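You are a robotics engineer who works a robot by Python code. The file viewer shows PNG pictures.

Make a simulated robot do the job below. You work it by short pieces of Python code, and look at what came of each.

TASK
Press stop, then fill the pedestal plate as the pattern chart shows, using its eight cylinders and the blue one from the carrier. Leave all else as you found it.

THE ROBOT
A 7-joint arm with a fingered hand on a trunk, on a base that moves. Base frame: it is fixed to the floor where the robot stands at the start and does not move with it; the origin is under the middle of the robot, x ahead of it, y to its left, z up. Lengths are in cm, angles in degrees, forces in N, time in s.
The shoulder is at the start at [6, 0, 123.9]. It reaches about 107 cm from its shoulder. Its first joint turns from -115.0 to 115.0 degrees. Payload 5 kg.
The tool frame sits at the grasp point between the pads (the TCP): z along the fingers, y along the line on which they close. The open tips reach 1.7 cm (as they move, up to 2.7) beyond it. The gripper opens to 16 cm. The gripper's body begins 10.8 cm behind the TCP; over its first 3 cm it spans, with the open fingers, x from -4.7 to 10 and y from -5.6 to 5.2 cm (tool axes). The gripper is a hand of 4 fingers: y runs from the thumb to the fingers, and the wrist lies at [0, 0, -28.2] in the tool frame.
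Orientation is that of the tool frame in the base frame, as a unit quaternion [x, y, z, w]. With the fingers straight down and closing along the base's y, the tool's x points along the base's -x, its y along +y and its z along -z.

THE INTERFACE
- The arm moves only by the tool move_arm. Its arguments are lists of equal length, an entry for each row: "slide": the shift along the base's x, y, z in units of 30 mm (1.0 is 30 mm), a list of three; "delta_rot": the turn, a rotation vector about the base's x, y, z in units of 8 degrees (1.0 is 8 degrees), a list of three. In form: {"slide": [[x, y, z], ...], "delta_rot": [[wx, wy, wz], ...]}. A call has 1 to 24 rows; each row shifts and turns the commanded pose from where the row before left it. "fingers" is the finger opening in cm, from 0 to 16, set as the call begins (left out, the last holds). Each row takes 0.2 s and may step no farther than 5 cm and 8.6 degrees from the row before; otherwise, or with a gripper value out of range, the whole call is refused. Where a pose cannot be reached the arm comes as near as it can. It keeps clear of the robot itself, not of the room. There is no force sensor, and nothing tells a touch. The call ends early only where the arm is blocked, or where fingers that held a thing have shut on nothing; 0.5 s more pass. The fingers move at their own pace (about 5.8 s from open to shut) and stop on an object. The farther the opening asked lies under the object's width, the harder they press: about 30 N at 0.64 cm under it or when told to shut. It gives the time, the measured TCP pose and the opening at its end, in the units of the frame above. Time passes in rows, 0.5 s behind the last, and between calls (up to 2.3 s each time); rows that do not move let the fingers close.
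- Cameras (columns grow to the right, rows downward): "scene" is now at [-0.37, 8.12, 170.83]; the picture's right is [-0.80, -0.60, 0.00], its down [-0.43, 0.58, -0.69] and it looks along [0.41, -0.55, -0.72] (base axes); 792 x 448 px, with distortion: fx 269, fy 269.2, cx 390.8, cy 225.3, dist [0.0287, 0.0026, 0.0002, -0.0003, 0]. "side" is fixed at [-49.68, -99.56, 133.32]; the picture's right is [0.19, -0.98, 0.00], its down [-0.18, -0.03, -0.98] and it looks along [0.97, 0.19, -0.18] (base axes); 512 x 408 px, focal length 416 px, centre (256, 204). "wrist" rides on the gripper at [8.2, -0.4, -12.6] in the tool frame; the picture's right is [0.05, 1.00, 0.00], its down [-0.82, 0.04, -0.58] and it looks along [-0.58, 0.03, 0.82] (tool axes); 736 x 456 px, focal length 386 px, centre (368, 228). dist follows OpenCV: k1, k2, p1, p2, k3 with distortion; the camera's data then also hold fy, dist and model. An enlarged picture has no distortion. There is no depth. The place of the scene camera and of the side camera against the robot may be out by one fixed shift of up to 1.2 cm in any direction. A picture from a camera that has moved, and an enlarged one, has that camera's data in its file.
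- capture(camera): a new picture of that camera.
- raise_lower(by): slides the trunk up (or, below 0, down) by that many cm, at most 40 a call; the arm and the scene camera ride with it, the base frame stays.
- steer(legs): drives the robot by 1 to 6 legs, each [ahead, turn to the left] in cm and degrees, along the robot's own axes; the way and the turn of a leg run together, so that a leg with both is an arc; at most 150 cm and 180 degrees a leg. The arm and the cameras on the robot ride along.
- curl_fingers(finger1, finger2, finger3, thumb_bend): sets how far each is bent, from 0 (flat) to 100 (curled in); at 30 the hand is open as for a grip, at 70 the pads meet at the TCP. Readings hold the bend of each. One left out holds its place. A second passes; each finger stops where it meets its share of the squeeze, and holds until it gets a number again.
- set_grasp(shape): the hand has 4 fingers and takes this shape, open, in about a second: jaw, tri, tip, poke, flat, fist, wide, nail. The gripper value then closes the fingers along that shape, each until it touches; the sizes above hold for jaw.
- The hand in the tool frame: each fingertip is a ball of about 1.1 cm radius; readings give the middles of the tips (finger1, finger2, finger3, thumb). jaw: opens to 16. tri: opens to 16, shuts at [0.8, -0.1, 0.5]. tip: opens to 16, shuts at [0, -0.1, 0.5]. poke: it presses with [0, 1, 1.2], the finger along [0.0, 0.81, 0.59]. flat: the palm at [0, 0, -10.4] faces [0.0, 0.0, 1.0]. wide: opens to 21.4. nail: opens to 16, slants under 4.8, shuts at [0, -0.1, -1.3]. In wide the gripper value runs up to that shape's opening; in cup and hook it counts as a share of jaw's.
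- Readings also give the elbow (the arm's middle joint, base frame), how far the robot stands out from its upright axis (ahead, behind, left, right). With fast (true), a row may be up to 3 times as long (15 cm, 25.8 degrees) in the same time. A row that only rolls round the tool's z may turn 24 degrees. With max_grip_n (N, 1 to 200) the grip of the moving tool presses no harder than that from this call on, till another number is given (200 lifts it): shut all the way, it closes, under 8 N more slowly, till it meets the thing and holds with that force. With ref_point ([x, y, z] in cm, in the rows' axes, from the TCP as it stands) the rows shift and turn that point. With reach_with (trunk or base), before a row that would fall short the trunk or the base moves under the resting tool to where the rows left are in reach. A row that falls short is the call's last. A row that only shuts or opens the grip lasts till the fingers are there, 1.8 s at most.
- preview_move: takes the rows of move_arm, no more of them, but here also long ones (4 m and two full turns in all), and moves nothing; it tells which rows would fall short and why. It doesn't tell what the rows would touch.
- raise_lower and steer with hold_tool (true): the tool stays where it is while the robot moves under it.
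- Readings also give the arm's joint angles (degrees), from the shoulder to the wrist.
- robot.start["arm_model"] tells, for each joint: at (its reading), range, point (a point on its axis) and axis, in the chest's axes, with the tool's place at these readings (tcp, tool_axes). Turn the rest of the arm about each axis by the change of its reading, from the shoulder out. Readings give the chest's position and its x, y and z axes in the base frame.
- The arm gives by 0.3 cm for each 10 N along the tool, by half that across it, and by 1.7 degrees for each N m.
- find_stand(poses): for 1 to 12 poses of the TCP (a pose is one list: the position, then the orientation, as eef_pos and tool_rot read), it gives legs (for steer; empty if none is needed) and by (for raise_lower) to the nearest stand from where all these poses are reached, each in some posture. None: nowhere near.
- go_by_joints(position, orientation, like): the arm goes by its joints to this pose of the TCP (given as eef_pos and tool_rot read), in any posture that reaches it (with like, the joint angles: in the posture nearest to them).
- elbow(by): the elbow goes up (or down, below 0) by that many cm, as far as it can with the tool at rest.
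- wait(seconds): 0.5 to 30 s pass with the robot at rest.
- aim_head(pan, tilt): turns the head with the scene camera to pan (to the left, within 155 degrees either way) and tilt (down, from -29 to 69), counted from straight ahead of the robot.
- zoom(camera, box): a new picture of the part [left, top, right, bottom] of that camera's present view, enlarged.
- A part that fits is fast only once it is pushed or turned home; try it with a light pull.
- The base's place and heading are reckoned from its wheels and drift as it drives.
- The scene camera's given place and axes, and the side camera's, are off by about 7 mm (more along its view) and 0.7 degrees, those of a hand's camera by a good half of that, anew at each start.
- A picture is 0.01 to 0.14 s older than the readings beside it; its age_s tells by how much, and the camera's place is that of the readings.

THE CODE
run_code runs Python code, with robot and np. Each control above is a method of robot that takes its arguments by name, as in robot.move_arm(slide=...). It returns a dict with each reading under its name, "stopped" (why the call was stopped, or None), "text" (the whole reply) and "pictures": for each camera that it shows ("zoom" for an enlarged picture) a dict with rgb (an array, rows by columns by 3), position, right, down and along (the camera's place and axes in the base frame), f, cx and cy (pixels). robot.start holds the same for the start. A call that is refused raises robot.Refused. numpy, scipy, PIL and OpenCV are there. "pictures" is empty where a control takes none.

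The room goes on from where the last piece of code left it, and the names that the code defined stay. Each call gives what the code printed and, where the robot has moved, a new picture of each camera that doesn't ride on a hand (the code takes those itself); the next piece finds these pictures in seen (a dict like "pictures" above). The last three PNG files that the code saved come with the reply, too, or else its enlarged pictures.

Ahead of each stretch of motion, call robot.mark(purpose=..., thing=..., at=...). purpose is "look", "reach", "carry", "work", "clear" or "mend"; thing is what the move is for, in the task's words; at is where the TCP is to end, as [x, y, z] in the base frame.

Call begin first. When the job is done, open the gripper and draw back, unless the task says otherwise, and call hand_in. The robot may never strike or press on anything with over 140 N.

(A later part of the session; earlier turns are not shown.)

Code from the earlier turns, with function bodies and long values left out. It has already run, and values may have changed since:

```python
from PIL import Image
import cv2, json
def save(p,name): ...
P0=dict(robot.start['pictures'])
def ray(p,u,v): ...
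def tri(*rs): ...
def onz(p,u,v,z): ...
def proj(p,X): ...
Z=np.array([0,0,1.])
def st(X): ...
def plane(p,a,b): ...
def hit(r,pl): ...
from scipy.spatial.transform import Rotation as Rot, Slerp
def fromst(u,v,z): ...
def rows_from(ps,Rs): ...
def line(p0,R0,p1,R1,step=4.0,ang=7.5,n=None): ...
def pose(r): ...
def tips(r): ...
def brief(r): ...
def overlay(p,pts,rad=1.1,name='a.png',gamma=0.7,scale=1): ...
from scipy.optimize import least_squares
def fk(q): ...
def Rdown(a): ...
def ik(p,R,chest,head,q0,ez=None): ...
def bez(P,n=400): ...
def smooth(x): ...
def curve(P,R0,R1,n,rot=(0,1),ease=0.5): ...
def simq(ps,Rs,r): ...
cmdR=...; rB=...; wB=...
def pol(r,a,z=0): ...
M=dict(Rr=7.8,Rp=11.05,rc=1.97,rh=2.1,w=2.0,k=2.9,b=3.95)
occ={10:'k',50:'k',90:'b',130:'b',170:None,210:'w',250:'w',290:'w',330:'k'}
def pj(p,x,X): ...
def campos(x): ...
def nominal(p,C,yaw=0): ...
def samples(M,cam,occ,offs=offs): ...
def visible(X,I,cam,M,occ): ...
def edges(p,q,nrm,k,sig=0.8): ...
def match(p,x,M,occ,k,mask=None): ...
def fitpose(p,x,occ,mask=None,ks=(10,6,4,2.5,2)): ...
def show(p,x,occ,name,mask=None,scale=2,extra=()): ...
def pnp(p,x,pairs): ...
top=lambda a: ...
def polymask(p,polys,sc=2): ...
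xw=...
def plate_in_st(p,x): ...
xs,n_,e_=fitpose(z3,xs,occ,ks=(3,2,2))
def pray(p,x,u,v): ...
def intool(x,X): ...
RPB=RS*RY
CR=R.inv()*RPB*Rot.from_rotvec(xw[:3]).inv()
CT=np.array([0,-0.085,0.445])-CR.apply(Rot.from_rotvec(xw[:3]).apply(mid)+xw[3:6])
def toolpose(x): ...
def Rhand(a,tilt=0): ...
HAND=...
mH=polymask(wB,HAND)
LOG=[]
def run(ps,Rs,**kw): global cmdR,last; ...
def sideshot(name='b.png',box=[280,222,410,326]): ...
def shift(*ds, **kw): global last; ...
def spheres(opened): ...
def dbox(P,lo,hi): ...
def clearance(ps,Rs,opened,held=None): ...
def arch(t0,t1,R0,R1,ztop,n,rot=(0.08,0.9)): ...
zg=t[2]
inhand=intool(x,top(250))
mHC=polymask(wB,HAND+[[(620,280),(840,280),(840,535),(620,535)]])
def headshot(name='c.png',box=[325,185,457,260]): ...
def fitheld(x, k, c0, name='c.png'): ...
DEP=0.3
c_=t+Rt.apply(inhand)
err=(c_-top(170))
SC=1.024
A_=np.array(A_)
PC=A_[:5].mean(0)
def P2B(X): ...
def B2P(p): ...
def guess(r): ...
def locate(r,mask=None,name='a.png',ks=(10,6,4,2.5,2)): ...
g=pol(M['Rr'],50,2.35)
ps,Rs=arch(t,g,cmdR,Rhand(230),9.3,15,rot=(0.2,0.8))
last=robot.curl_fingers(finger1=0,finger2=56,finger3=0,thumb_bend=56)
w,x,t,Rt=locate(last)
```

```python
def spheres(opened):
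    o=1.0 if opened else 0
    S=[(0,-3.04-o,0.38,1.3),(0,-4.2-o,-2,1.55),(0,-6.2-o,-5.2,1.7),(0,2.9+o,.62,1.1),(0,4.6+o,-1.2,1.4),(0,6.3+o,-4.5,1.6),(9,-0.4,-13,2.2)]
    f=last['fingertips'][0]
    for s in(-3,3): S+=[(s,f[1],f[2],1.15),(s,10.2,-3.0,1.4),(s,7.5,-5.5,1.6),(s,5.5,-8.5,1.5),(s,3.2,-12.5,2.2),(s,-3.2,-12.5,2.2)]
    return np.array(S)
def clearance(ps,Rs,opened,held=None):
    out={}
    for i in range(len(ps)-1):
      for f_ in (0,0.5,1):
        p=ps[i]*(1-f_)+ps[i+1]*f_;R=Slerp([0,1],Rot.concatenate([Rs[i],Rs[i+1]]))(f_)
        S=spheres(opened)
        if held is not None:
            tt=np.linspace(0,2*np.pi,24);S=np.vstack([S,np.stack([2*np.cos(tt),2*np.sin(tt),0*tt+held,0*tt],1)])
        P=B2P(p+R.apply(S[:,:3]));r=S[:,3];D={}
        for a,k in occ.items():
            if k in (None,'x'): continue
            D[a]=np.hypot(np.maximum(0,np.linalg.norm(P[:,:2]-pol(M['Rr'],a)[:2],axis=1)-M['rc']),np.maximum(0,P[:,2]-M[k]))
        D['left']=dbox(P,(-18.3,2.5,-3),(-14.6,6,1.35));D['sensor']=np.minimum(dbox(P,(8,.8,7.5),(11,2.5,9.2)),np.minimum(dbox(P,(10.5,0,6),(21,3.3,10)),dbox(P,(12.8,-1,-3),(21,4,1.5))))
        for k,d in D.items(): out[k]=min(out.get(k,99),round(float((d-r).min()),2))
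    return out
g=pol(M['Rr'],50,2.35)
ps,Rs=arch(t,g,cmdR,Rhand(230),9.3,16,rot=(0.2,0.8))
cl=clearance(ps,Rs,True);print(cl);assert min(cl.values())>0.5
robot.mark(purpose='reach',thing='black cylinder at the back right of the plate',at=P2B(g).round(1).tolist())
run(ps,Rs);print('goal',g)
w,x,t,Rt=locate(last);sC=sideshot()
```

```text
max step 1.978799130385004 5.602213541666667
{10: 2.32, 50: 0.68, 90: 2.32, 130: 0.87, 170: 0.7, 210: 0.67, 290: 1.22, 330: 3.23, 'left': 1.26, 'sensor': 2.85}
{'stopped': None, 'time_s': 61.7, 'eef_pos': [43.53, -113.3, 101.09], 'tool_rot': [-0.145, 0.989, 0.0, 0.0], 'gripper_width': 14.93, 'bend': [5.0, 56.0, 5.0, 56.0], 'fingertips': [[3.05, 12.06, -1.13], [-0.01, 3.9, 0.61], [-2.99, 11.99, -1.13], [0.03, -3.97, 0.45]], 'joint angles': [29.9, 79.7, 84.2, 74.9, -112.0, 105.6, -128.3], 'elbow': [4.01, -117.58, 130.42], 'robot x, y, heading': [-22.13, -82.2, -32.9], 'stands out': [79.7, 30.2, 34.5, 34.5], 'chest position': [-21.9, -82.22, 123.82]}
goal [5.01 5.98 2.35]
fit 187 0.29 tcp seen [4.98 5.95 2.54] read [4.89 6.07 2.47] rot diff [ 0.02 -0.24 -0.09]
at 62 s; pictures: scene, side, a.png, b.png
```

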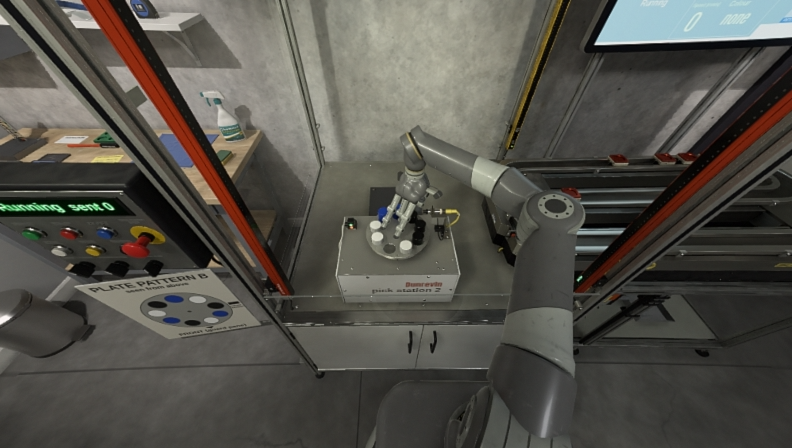

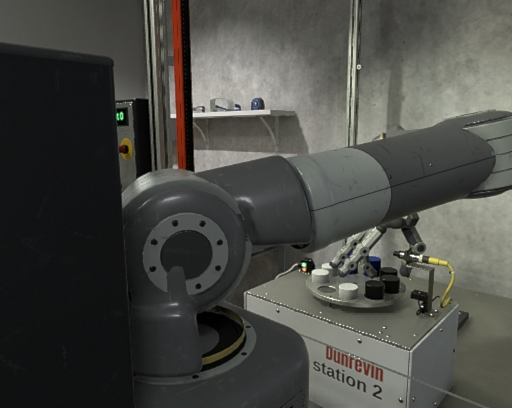

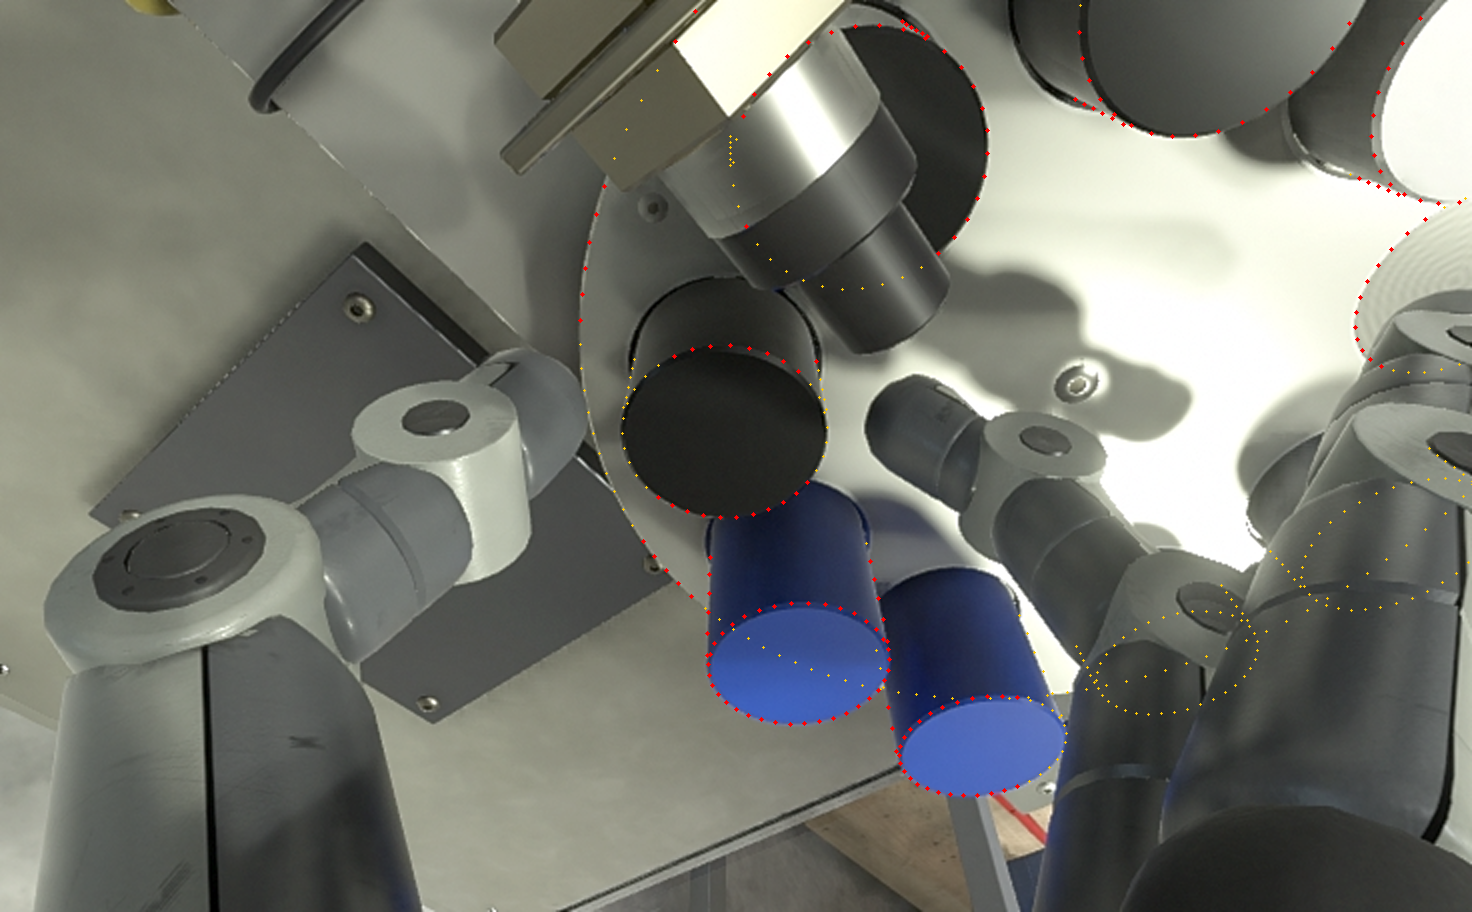

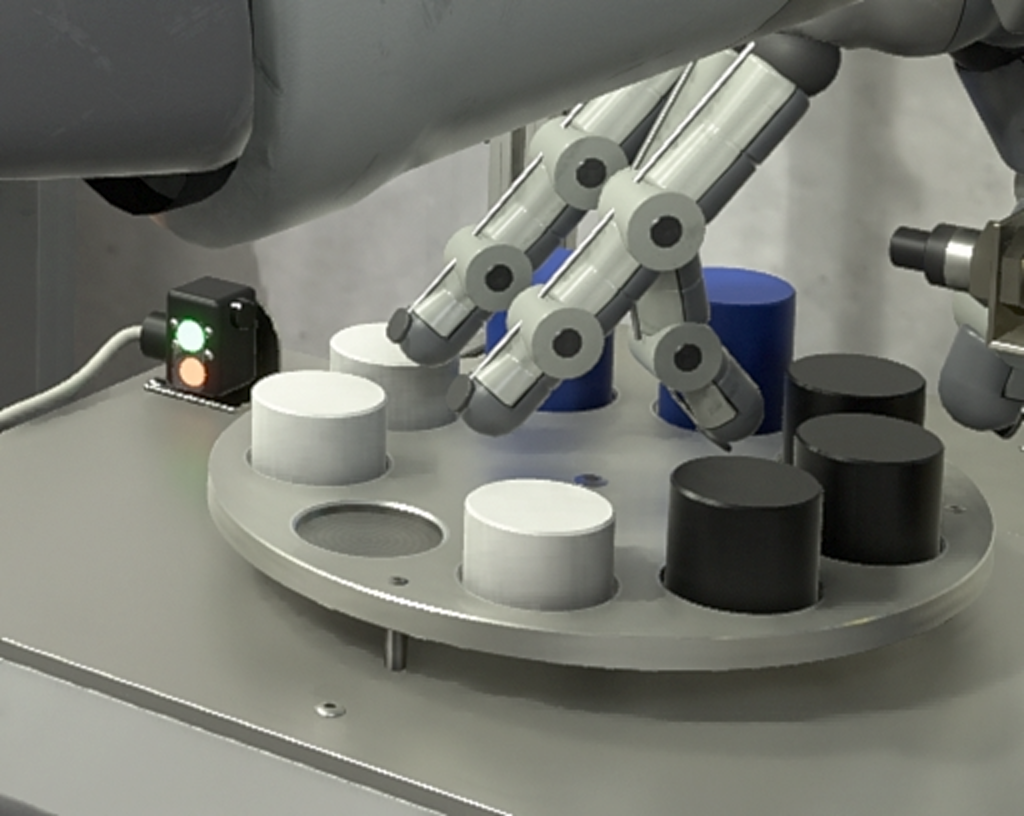

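```python
last=robot.curl_fingers(finger1=0,finger2=65,finger3=0,thumb_bend=65);brief(last)
SENS=[[(490,0),(850,0),(925,170),(960,300),(870,365),(740,295),(620,200),(495,180)]]
mS=polymask(wB,HAND+SENS)
w,x,t,Rt=locate(last,mS);y,bot=fitheld(x,'k',top(50))
```

```text
{'stopped': None, 'time_s': 63.0, 'eef_pos': [43.43, -113.34, 101.12], 'tool_rot': [-0.143, 0.99, 0.0, 0.001], 'gripper_width': 14.19, 'bend': [1.0, 59.0, 1.0, 63.0], 'fingertips': [[3.04, 12.41, -1.41], [0.02, 3.23, 0.7], [-2.96, 12.39, -1.44], [0.01, -2.88, 0.47]], 'joint angles': [30.0, 79.7, 84.3, 74.9, -112.0, 105.5, -128.3], 'elbow': [4.01, -117.58, 130.42], 'robot x, y, heading': [-22.12, -82.21, -32.9], 'stands out': [79.1, 30.2, 34.5, 34.5], 'chest position': [-21.91, -82.23, 123.82]}
fit 168 0.49 tcp seen [5.02 5.98 2.42] read [4.97 6.01 2.5 ] rot diff [ 0.03 -0.07 -0.  ]
held top [4.92 5.81 2.9 ] lean [ 0.99 -0.48] bottom [ 4.95  5.87 -0.26] expected top [5.01 5.98 2.86]
at 63 s; pictures: scene, side, a.png, c.png
```

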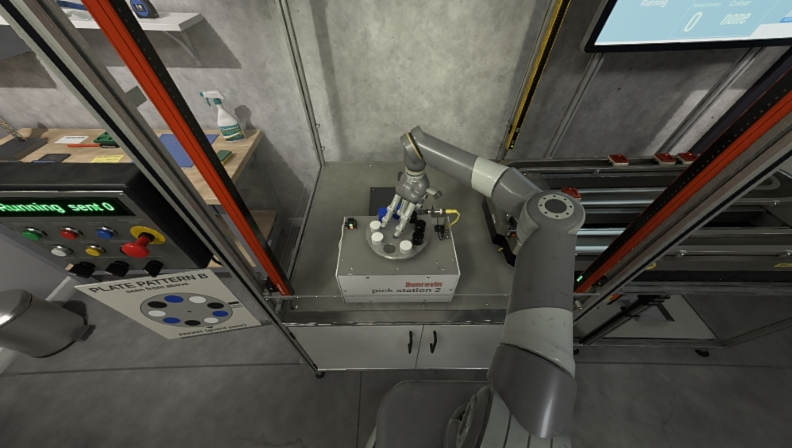

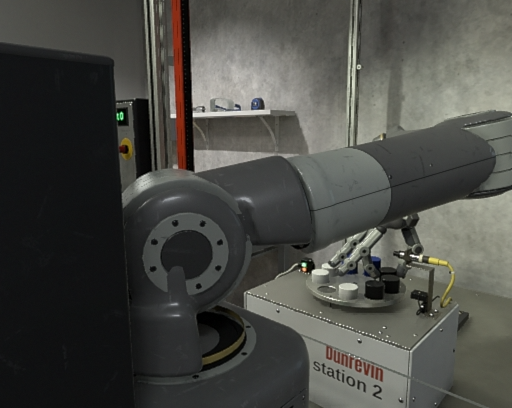

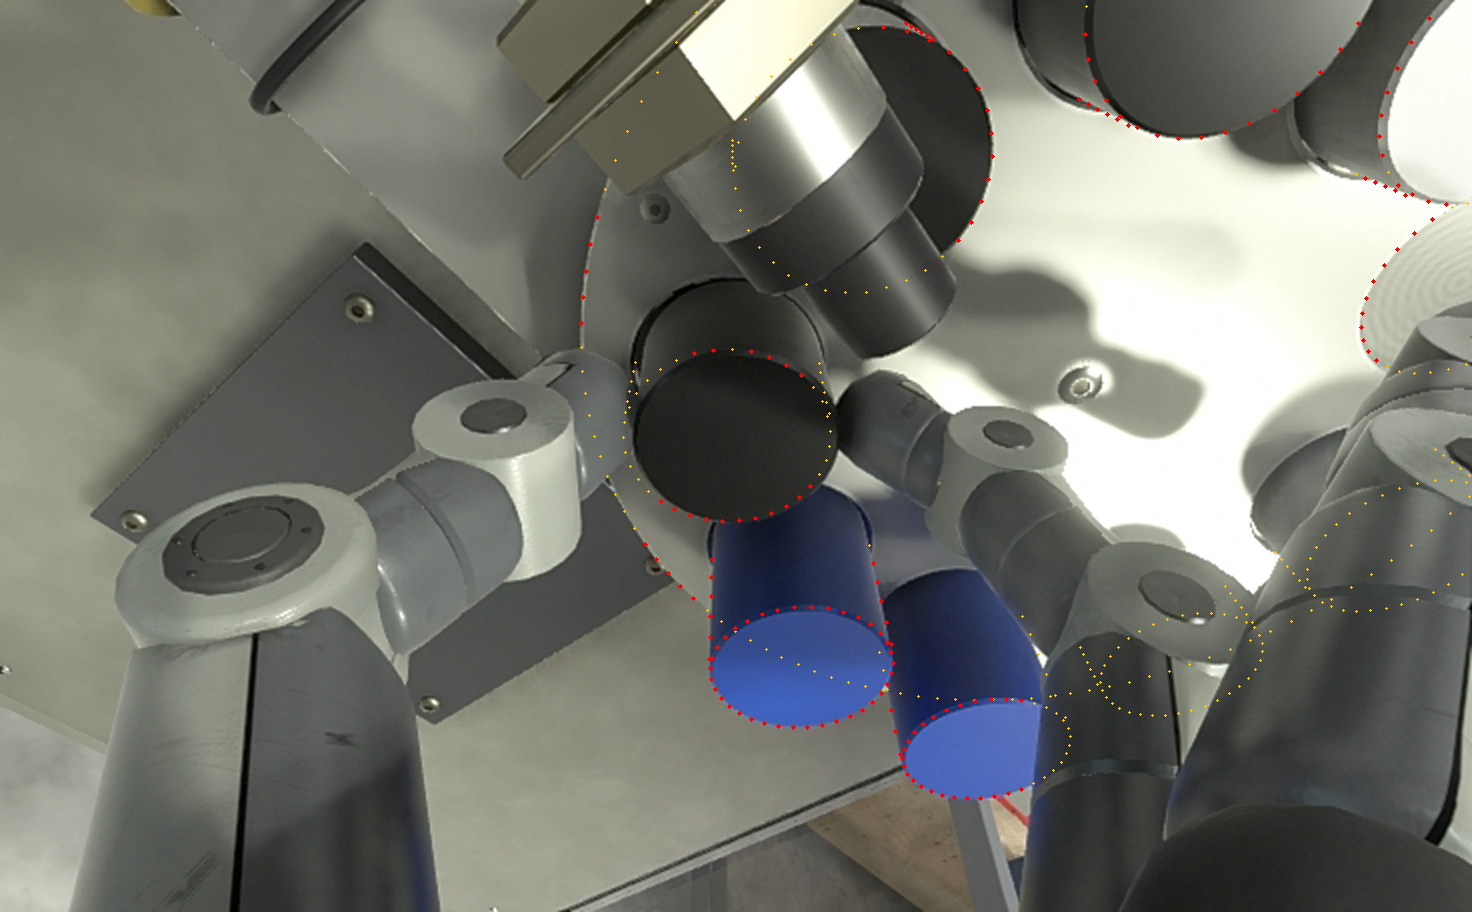

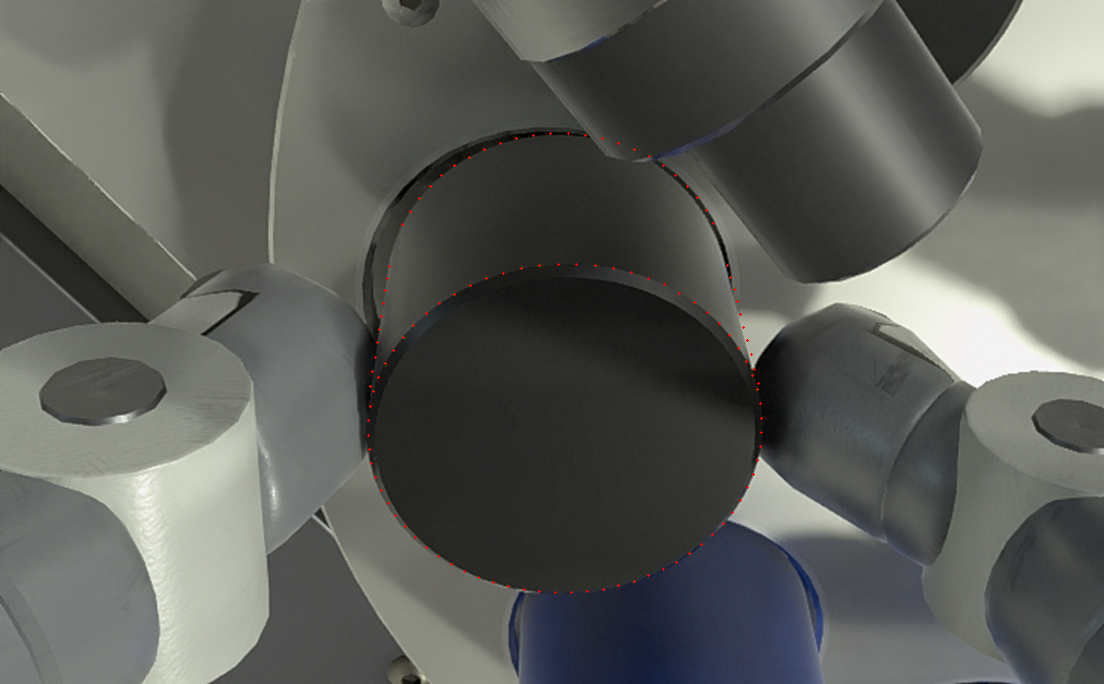

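```python
last=robot.curl_fingers(finger2=63);brief(last)
mSC=polymask(wB,HAND+SENS+[[(620,260),(850,260),(850,535),(620,535)]])
w,x,t,Rt=locate(last,mSC,name=None);y,bot=fitheld(x,'k',top(50))
```

```text
{'stopped': None, 'time_s': 64.1, 'eef_pos': [43.51, -113.48, 101.08], 'tool_rot': [-0.143, 0.99, -0.003, 0.001], 'gripper_width': 13.81, 'bend': [2.0, 59.0, 2.0, 64.0], 'fingertips': [[2.95, 12.27, -1.32], [0.02, 3.23, 0.7], [-2.97, 12.2, -1.28], [0.03, -2.59, 0.51]], 'joint angles': [30.1, 79.6, 84.3, 75.1, -112.1, 105.4, -128.1], 'elbow': [3.75, -117.56, 130.19], 'robot x, y, heading': [-22.12, -82.21, -32.9], 'stands out': [79.1, 30.2, 34.5, 34.5], 'chest position': [-21.91, -82.24, 123.82]}
fit 151 0.36 tcp seen [5.12 6.03 2.49] read [5.04 6.15 2.46] rot diff [-0.07 -0.02  0.01]
held top [4.84 5.84 2.9 ] lean [ 0.6  -1.97] bottom [ 4.94  5.87 -0.26] expected top [5.01 5.98 2.86]
at 64 s; pictures: scene, side, c.png
```

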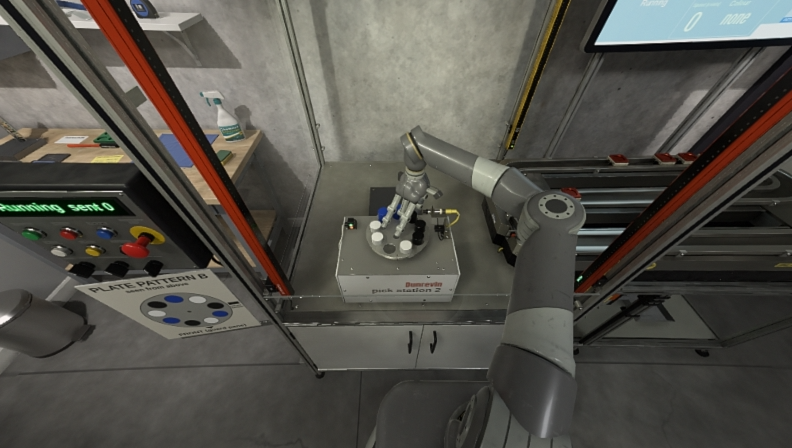

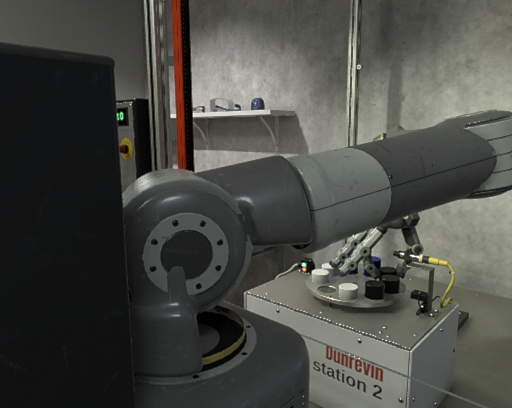

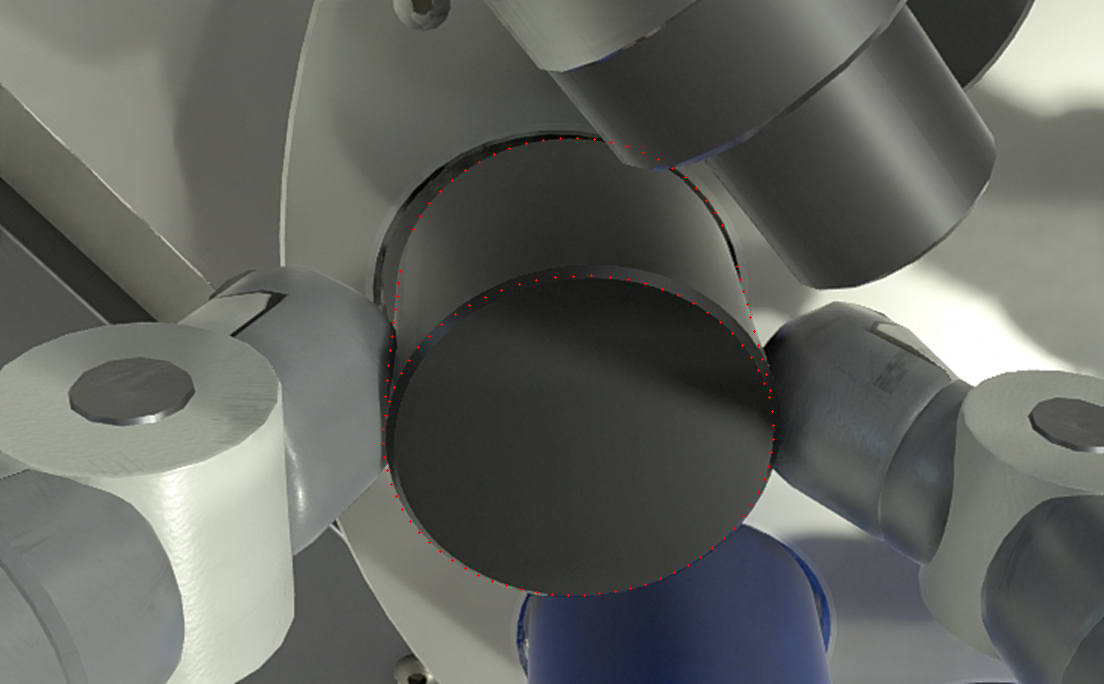

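```python
zg=t[2];inhand=intool(x,np.array([4.87,5.82,M['k']]));print('top in tool',inhand)
occ[50]=None;occ[250]='x'
def goalfor(a,k,R,up):
    Rt=RPB.inv()*R;return pol(M['Rr'],a,M[k]+up)-Rt.apply(inhand)
R1=Rhand(245);g=goalfor(250,'k',R1,0.75)
t0=np.array([5.02,5.98,2.42])
ps,Rs=arch(t0,g,cmdR,R1,zg+4.0,14)
cl=clearance(ps,Rs,False,zg+0.4);print(cl);assert min(cl.values())>0.4
robot.mark(purpose='carry',thing='black cylinder to the front-left pocket',at=P2B(g-Z*.75).round(1).tolist())
run(ps,Rs);print('goal',g)
mHC=polymask(wB,HAND+[[(620,260),(860,260),(860,535),(620,535)]])
w,x,t,Rt=locate(last,mHC);sC=sideshot(box=[298,250,383,318]);y,bot=fitheld(x,'k',t+Rt.apply(inhand));print(pol(M['Rr'],250,M['k']))
```

```text
top in tool [-0.06  0.32 -0.37]
max step 1.874309544463489 1.7546042807366888
{10: 0.74, 90: 1.35, 130: 2.75, 170: 1.29, 210: 0.83, 290: 0.98, 330: 2.59, 'left': 9.51, 'sensor': 2.47}
{'stopped': None, 'time_s': 67.4, 'eef_pos': [36.52, -99.32, 101.81], 'tool_rot': [-0.27, 0.963, -0.001, 0.0], 'gripper_width': 13.71, 'bend': [2.0, 58.0, 2.0, 64.0], 'fingertips': [[2.95, 12.27, -1.32], [-0.06, 3.44, 0.77], [-2.97, 12.2, -1.28], [-0.04, -2.45, 0.4]], 'joint angles': [33.7, 78.5, 89.1, 101.3, -112.2, 105.2, -119.8], 'elbow': [1.93, -118.2, 131.33], 'robot x, y, heading': [-22.13, -82.2, -32.9], 'stands out': [66.4, 30.2, 34.5, 34.5], 'chest position': [-21.91, -82.21, 123.75]}
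goal [-2.48 -7.06  3.24]
fit 182 0.27 tcp seen [-2.59 -7.13  3.24] read [-2.7  -7.19  3.17] rot diff [ 0.35 -0.02 -0.08]
held top [-2.92 -7.63  3.59] lean [ 4.89 -3.51] bottom [-2.72 -7.36  0.44] expected top [-2.78 -7.4   3.61]
[-2.67 -7.33  2.86]
at 67 s; pictures: scene, side, a.png, b.png, c.png
```

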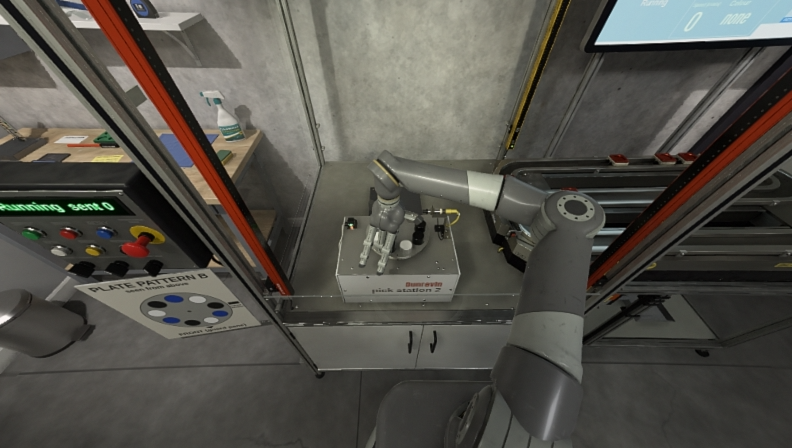

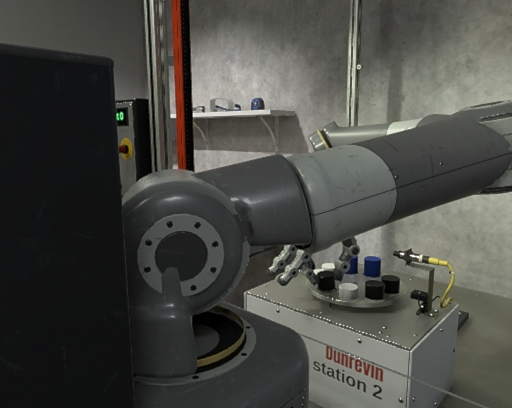

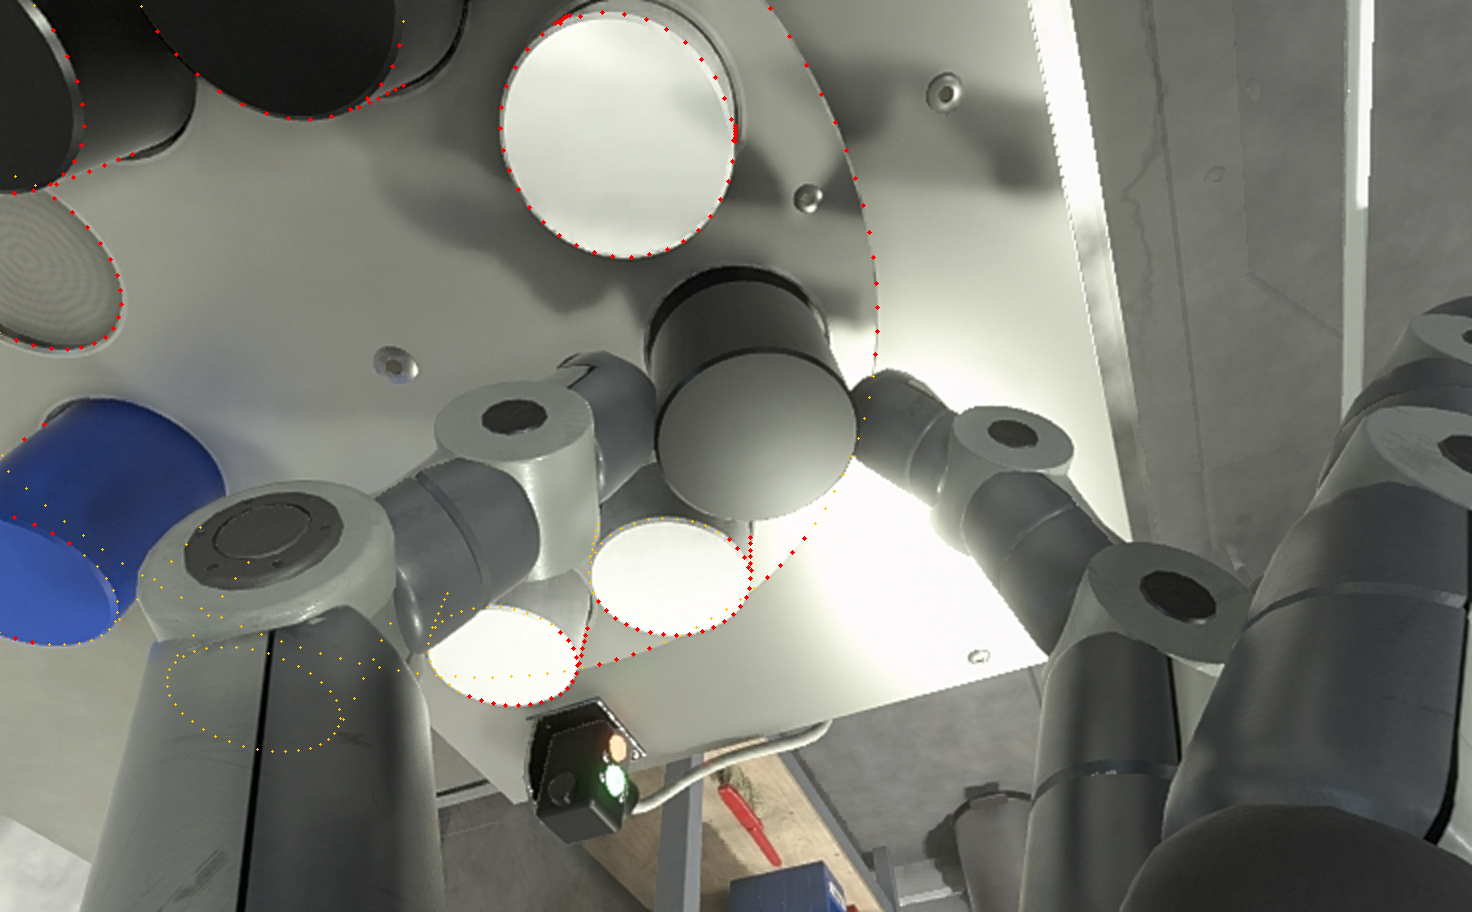

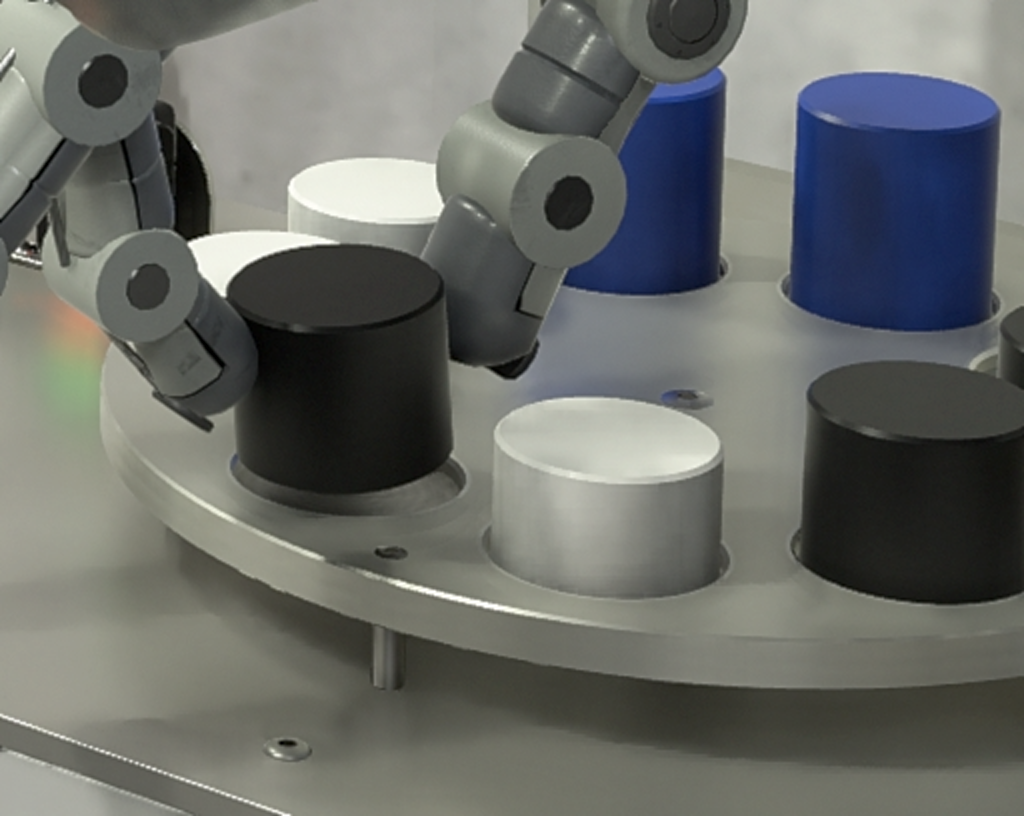

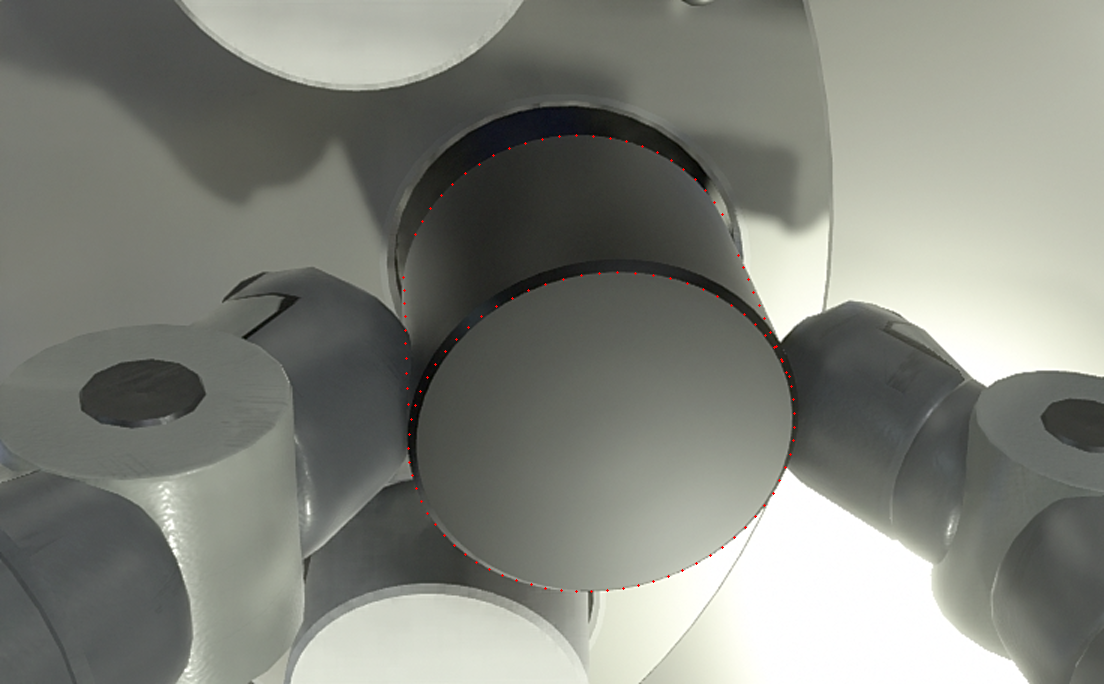

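```python
CH=0.08;RCY=1.96;RH=2.06
cs=lambda t:np.stack([np.cos(t),np.sin(t),0*t],1)
def cylsamples(cam,c0,L):
    d=cam[:2]-c0[:2];ph=np.arctan2(d[1],d[0]);al=np.arccos(RCY/np.linalg.norm(d));steep=(cam[2]-c0[2])>np.linalg.norm(d)+2
    tn=ph+np.linspace(-1.25,1.25,26);tf=ph+np.pi+np.linspace(-1.3,1.3,26)
    X=[cs(tn)*RCY-Z*CH,cs(tn)*(RCY-CH),cs(tn)*RCY-Z*(L-CH),cs(tf)*RCY-Z*CH if steep else cs(tf[3:-3])*(RCY-CH)]
    T=[cs(tn+np.pi/2)]*3+[cs((tf if steep else tf[3:-3])+np.pi/2)]
    for s in(-1,1):
        zz=np.linspace(.3,L-.3,12);X.append(cs(0*zz+ph+s*al)*RCY-np.outer(zz,Z));T.append(np.tile(Z,(12,1)))
    return np.vstack(X),np.vstack(T)
def nrm(q,q2):
    tt=q2-q;tt/=np.linalg.norm(tt,axis=1)[:,None];return np.stack([-tt[:,1],tt[:,0]],1)
def fitheld2(x,k,y0,a=None,side=True,name='c.png',ks=(5,3,2.5)):
    L=M[k]+DEP;y=np.array(y0,float);views=[(robot.zoom(camera='wrist',box=[220,100,520,286])['pictures']['zoom'],x)]
    if side:
        q=pj(P0['side'],xs,y[:3]-Z*L/2);views.append((robot.zoom(camera='side',box=[int(q[0])-42,int(q[1])-34,int(q[0])+43,int(q[1])+34])['pictures']['zoom'],xs))
    tr=lambda y,X:y[:3]+Rot.from_rotvec(np.radians([y[3],y[4],0])).apply(X)
    for kk in ks:
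        O=[]
        for p,xx in views:
            X,T=cylsamples(campos(xx),y[:3],L);q=pj(p,xx,tr(y,X));n=nrm(q,pj(p,xx,tr(y,X+.01*T)));e,g=edges(p,q,n,kk);O.append((p,xx,X,e,n,g>2))
        s=least_squares(lambda y:np.concatenate([((pj(p,xx,tr(y,X))-e)*n).sum(1)[ok] for p,xx,X,e,n,ok in O]+[0.1*y[3:]]),y,loss='cauchy',f_scale=kk/4);y=s.x
    b=tr(y,-Z*L);print('held top',y[:3],'lean',y[3:],'bottom',b,'res',np.median(np.abs(s.fun)).round(2))
    ims=[];h=None
    if a is not None:
        h=pol(M['Rr'],a,-0.06);p=views[0][0];d=campos(x)-h;tn=np.arctan2(d[1],d[0])+np.linspace(-1.45,1.45,50)
        for kk in (5,3,2):
            q=pj(p,x,h+RH*cs(tn));n=nrm(q,pj(p,x,h+RH*cs(tn+.01)));e,g=edges(p,q,n,kk)
            h[:2]=least_squares(lambda z:((pj(p,x,np.r_[z,h[2]]+RH*cs(tn))-e)*n).sum(1)[g>2],h[:2],loss='cauchy',f_scale=kk/4).x
        print('pocket seen',h[:2],'model',pol(M['Rr'],a)[:2])
    for p,xx,X,e,n,ok in O:
        im=cv2.resize((255*(p['rgb']/255.)**0.7).astype(np.uint8),None,fx=1.5,fy=1.5,interpolation=cv2.INTER_CUBIC)
        for a_ in pj(p,xx,tr(y,X)): cv2.circle(im,(int(a_[0]*1.5),int(a_[1]*1.5)),1,(255,0,0),-1)
        if h is not None:
            for a_ in pj(p,xx,h+RH*cs(np.linspace(0,6.28,48))): cv2.circle(im,(int(a_[0]*1.5),int(a_[1]*1.5)),1,(0,255,0),-1)
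        wd=im.shape[1];im=im[:,wd//2-360:wd//2+360];ims.append(np.pad(im,((0,700-im.shape[0]),(0,0),(0,0))))
    Image.fromarray(np.hstack(ims)).save(name)
    return y,b,h
y2,bot,h=fitheld2(x,'k',y,250,side=False);y2,bot,h=fitheld2(x,'k',y,250)
```

```text
held top [-2.83 -7.67  3.67] lean [ 5.76 -2.12] bottom [-2.72 -7.36  0.52] res 0.26
pocket seen [-2.72 -7.3 ] model [-2.67 -7.33]
held top [-2.83 -7.68  3.68] lean [ 5.72 -2.14] bottom [-2.71 -7.36  0.53] res 0.28
pocket seen [-2.72 -7.3 ] model [-2.67 -7.33]
at 67 s; pictures: c.png
```

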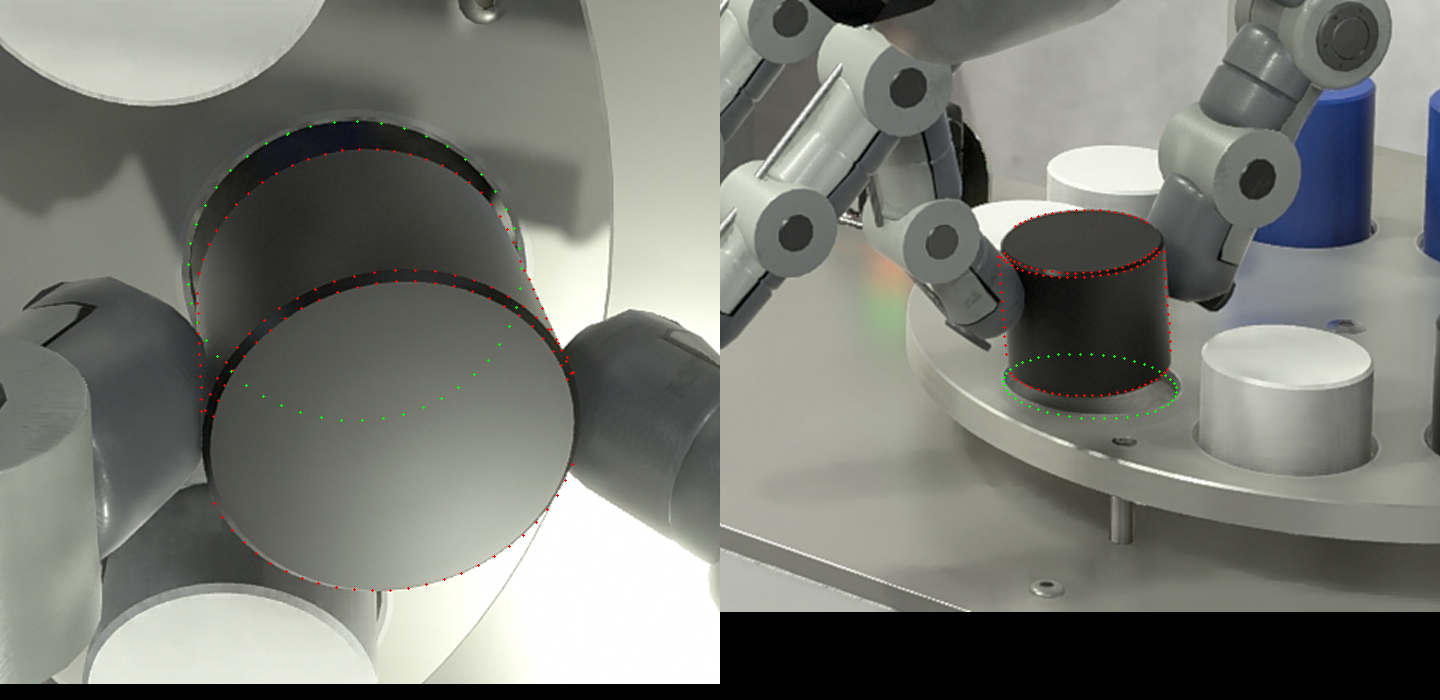

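```python
inhand=intool(x,y2[:3])
shift((0.03,0.07,-0.12),(0,0,-0.22),(0,0,-0.22),(0,0,-0.16))
w,x,t,Rt=locate(last,mHC,name=None);y2,bot,h=fitheld2(x,'k',np.r_[t+Rt.apply(inhand),y2[3:]],250,ks=(8,5,3,2.5))
```

```text
{'stopped': None, 'time_s': 68.5, 'eef_pos': [36.69, -99.7, 101.36], 'tool_rot': [-0.27, 0.963, -0.001, 0.001], 'gripper_width': 13.71, 'bend': [2.0, 58.0, 2.0, 64.0], 'fingertips': [[2.95, 12.27, -1.32], [-0.06, 3.44, 0.77], [-2.97, 12.27, -1.32], [-0.04, -2.45, 0.4]], 'joint angles': [33.7, 79.7, 89.1, 101.2, -113.4, 105.5, -120.0], 'elbow': [2.18, -118.68, 130.37], 'robot x, y, heading': [-22.12, -82.21, -32.9], 'stands out': [66.6, 30.2, 34.5, 34.5], 'chest position': [-21.92, -82.21, 123.73]}
fit 186 0.28 tcp seen [-2.55 -7.02  2.62] read [-2.48 -6.84  2.73] rot diff [ 0.28 -0.01 -0.11]
held top [-2.79 -7.54  3.09] lean [ 4.82 -2.53] bottom [-2.65 -7.28 -0.06] res 0.28
pocket seen [-2.68 -7.26] model [-2.67 -7.33]
at 68 s; pictures: scene, side, c.png
```

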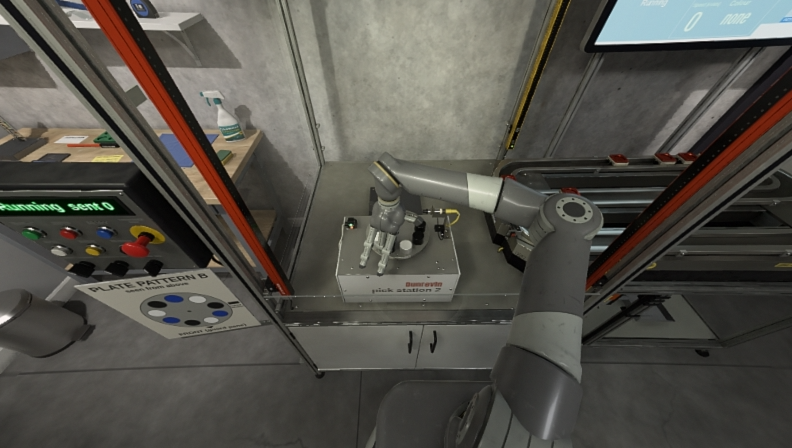

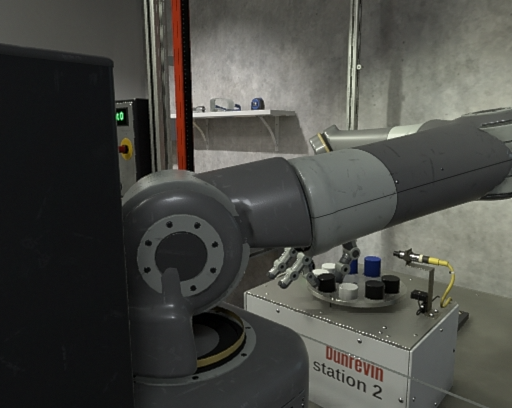

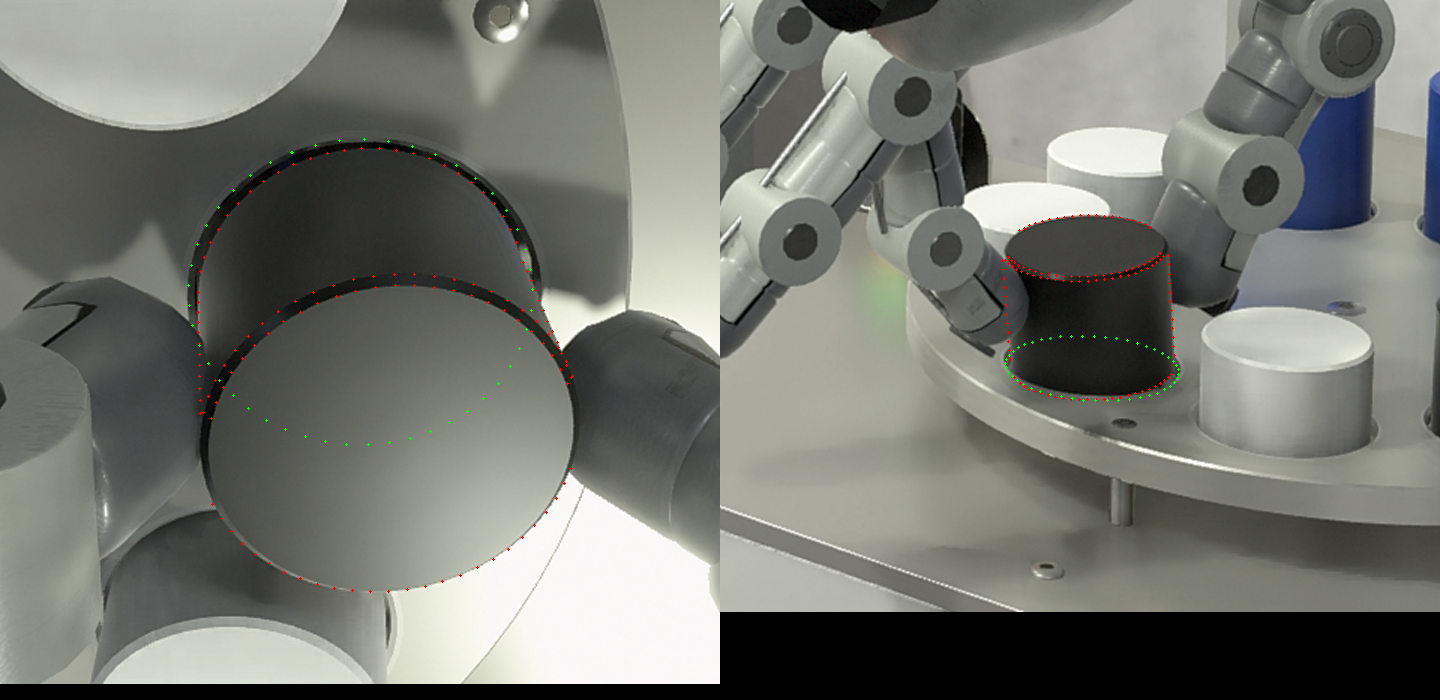

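```python
robot.mark(purpose='clear',thing='black cylinder in the front-left pocket',at=last['eef_pos'])
shift((0,0,0),fingers=5.6);print(last['shape'])
occ[250]='k'
w,x,t,Rt=locate(last,mHC);y2,bot,h=fitheld2(x,'k',np.r_[top(250),0,0],250,ks=(8,5,3,2.5))
```

```text
{'stopped': None, 'time_s': 69.8, 'eef_pos': [36.63, -99.62, 101.19], 'tool_rot': [-0.27, 0.963, -0.001, 0.001], 'gripper_width': 5.48, 'bend': [2.0, 56.0, 2.0, 56.0], 'fingertips': [[2.97, 12.39, -1.36], [-0.02, 3.87, 0.66], [-3.01, 12.34, -1.49], [0.0, -4.01, 0.44]], 'joint angles': [33.7, 79.7, 89.1, 101.2, -113.5, 105.5, -119.9], 'elbow': [2.18, -118.68, 130.37], 'robot x, y, heading': [-22.13, -82.2, -32.9], 'stands out': [67.3, 30.2, 34.5, 34.5], 'chest position': [-21.91, -82.21, 123.72]}
tip
fit 185 0.26 tcp seen [-2.53 -7.    2.52] read [-2.51 -6.94  2.57] rot diff [ 0.24 -0.03 -0.08]
held top [-2.73 -7.41  2.92] lean [-0.57 -0.58] bottom [-2.7  -7.44 -0.24] res 0.47
pocket seen [-2.7  -7.35] model [-2.67 -7.33]
at 70 s; pictures: scene, side, a.png, c.png
```

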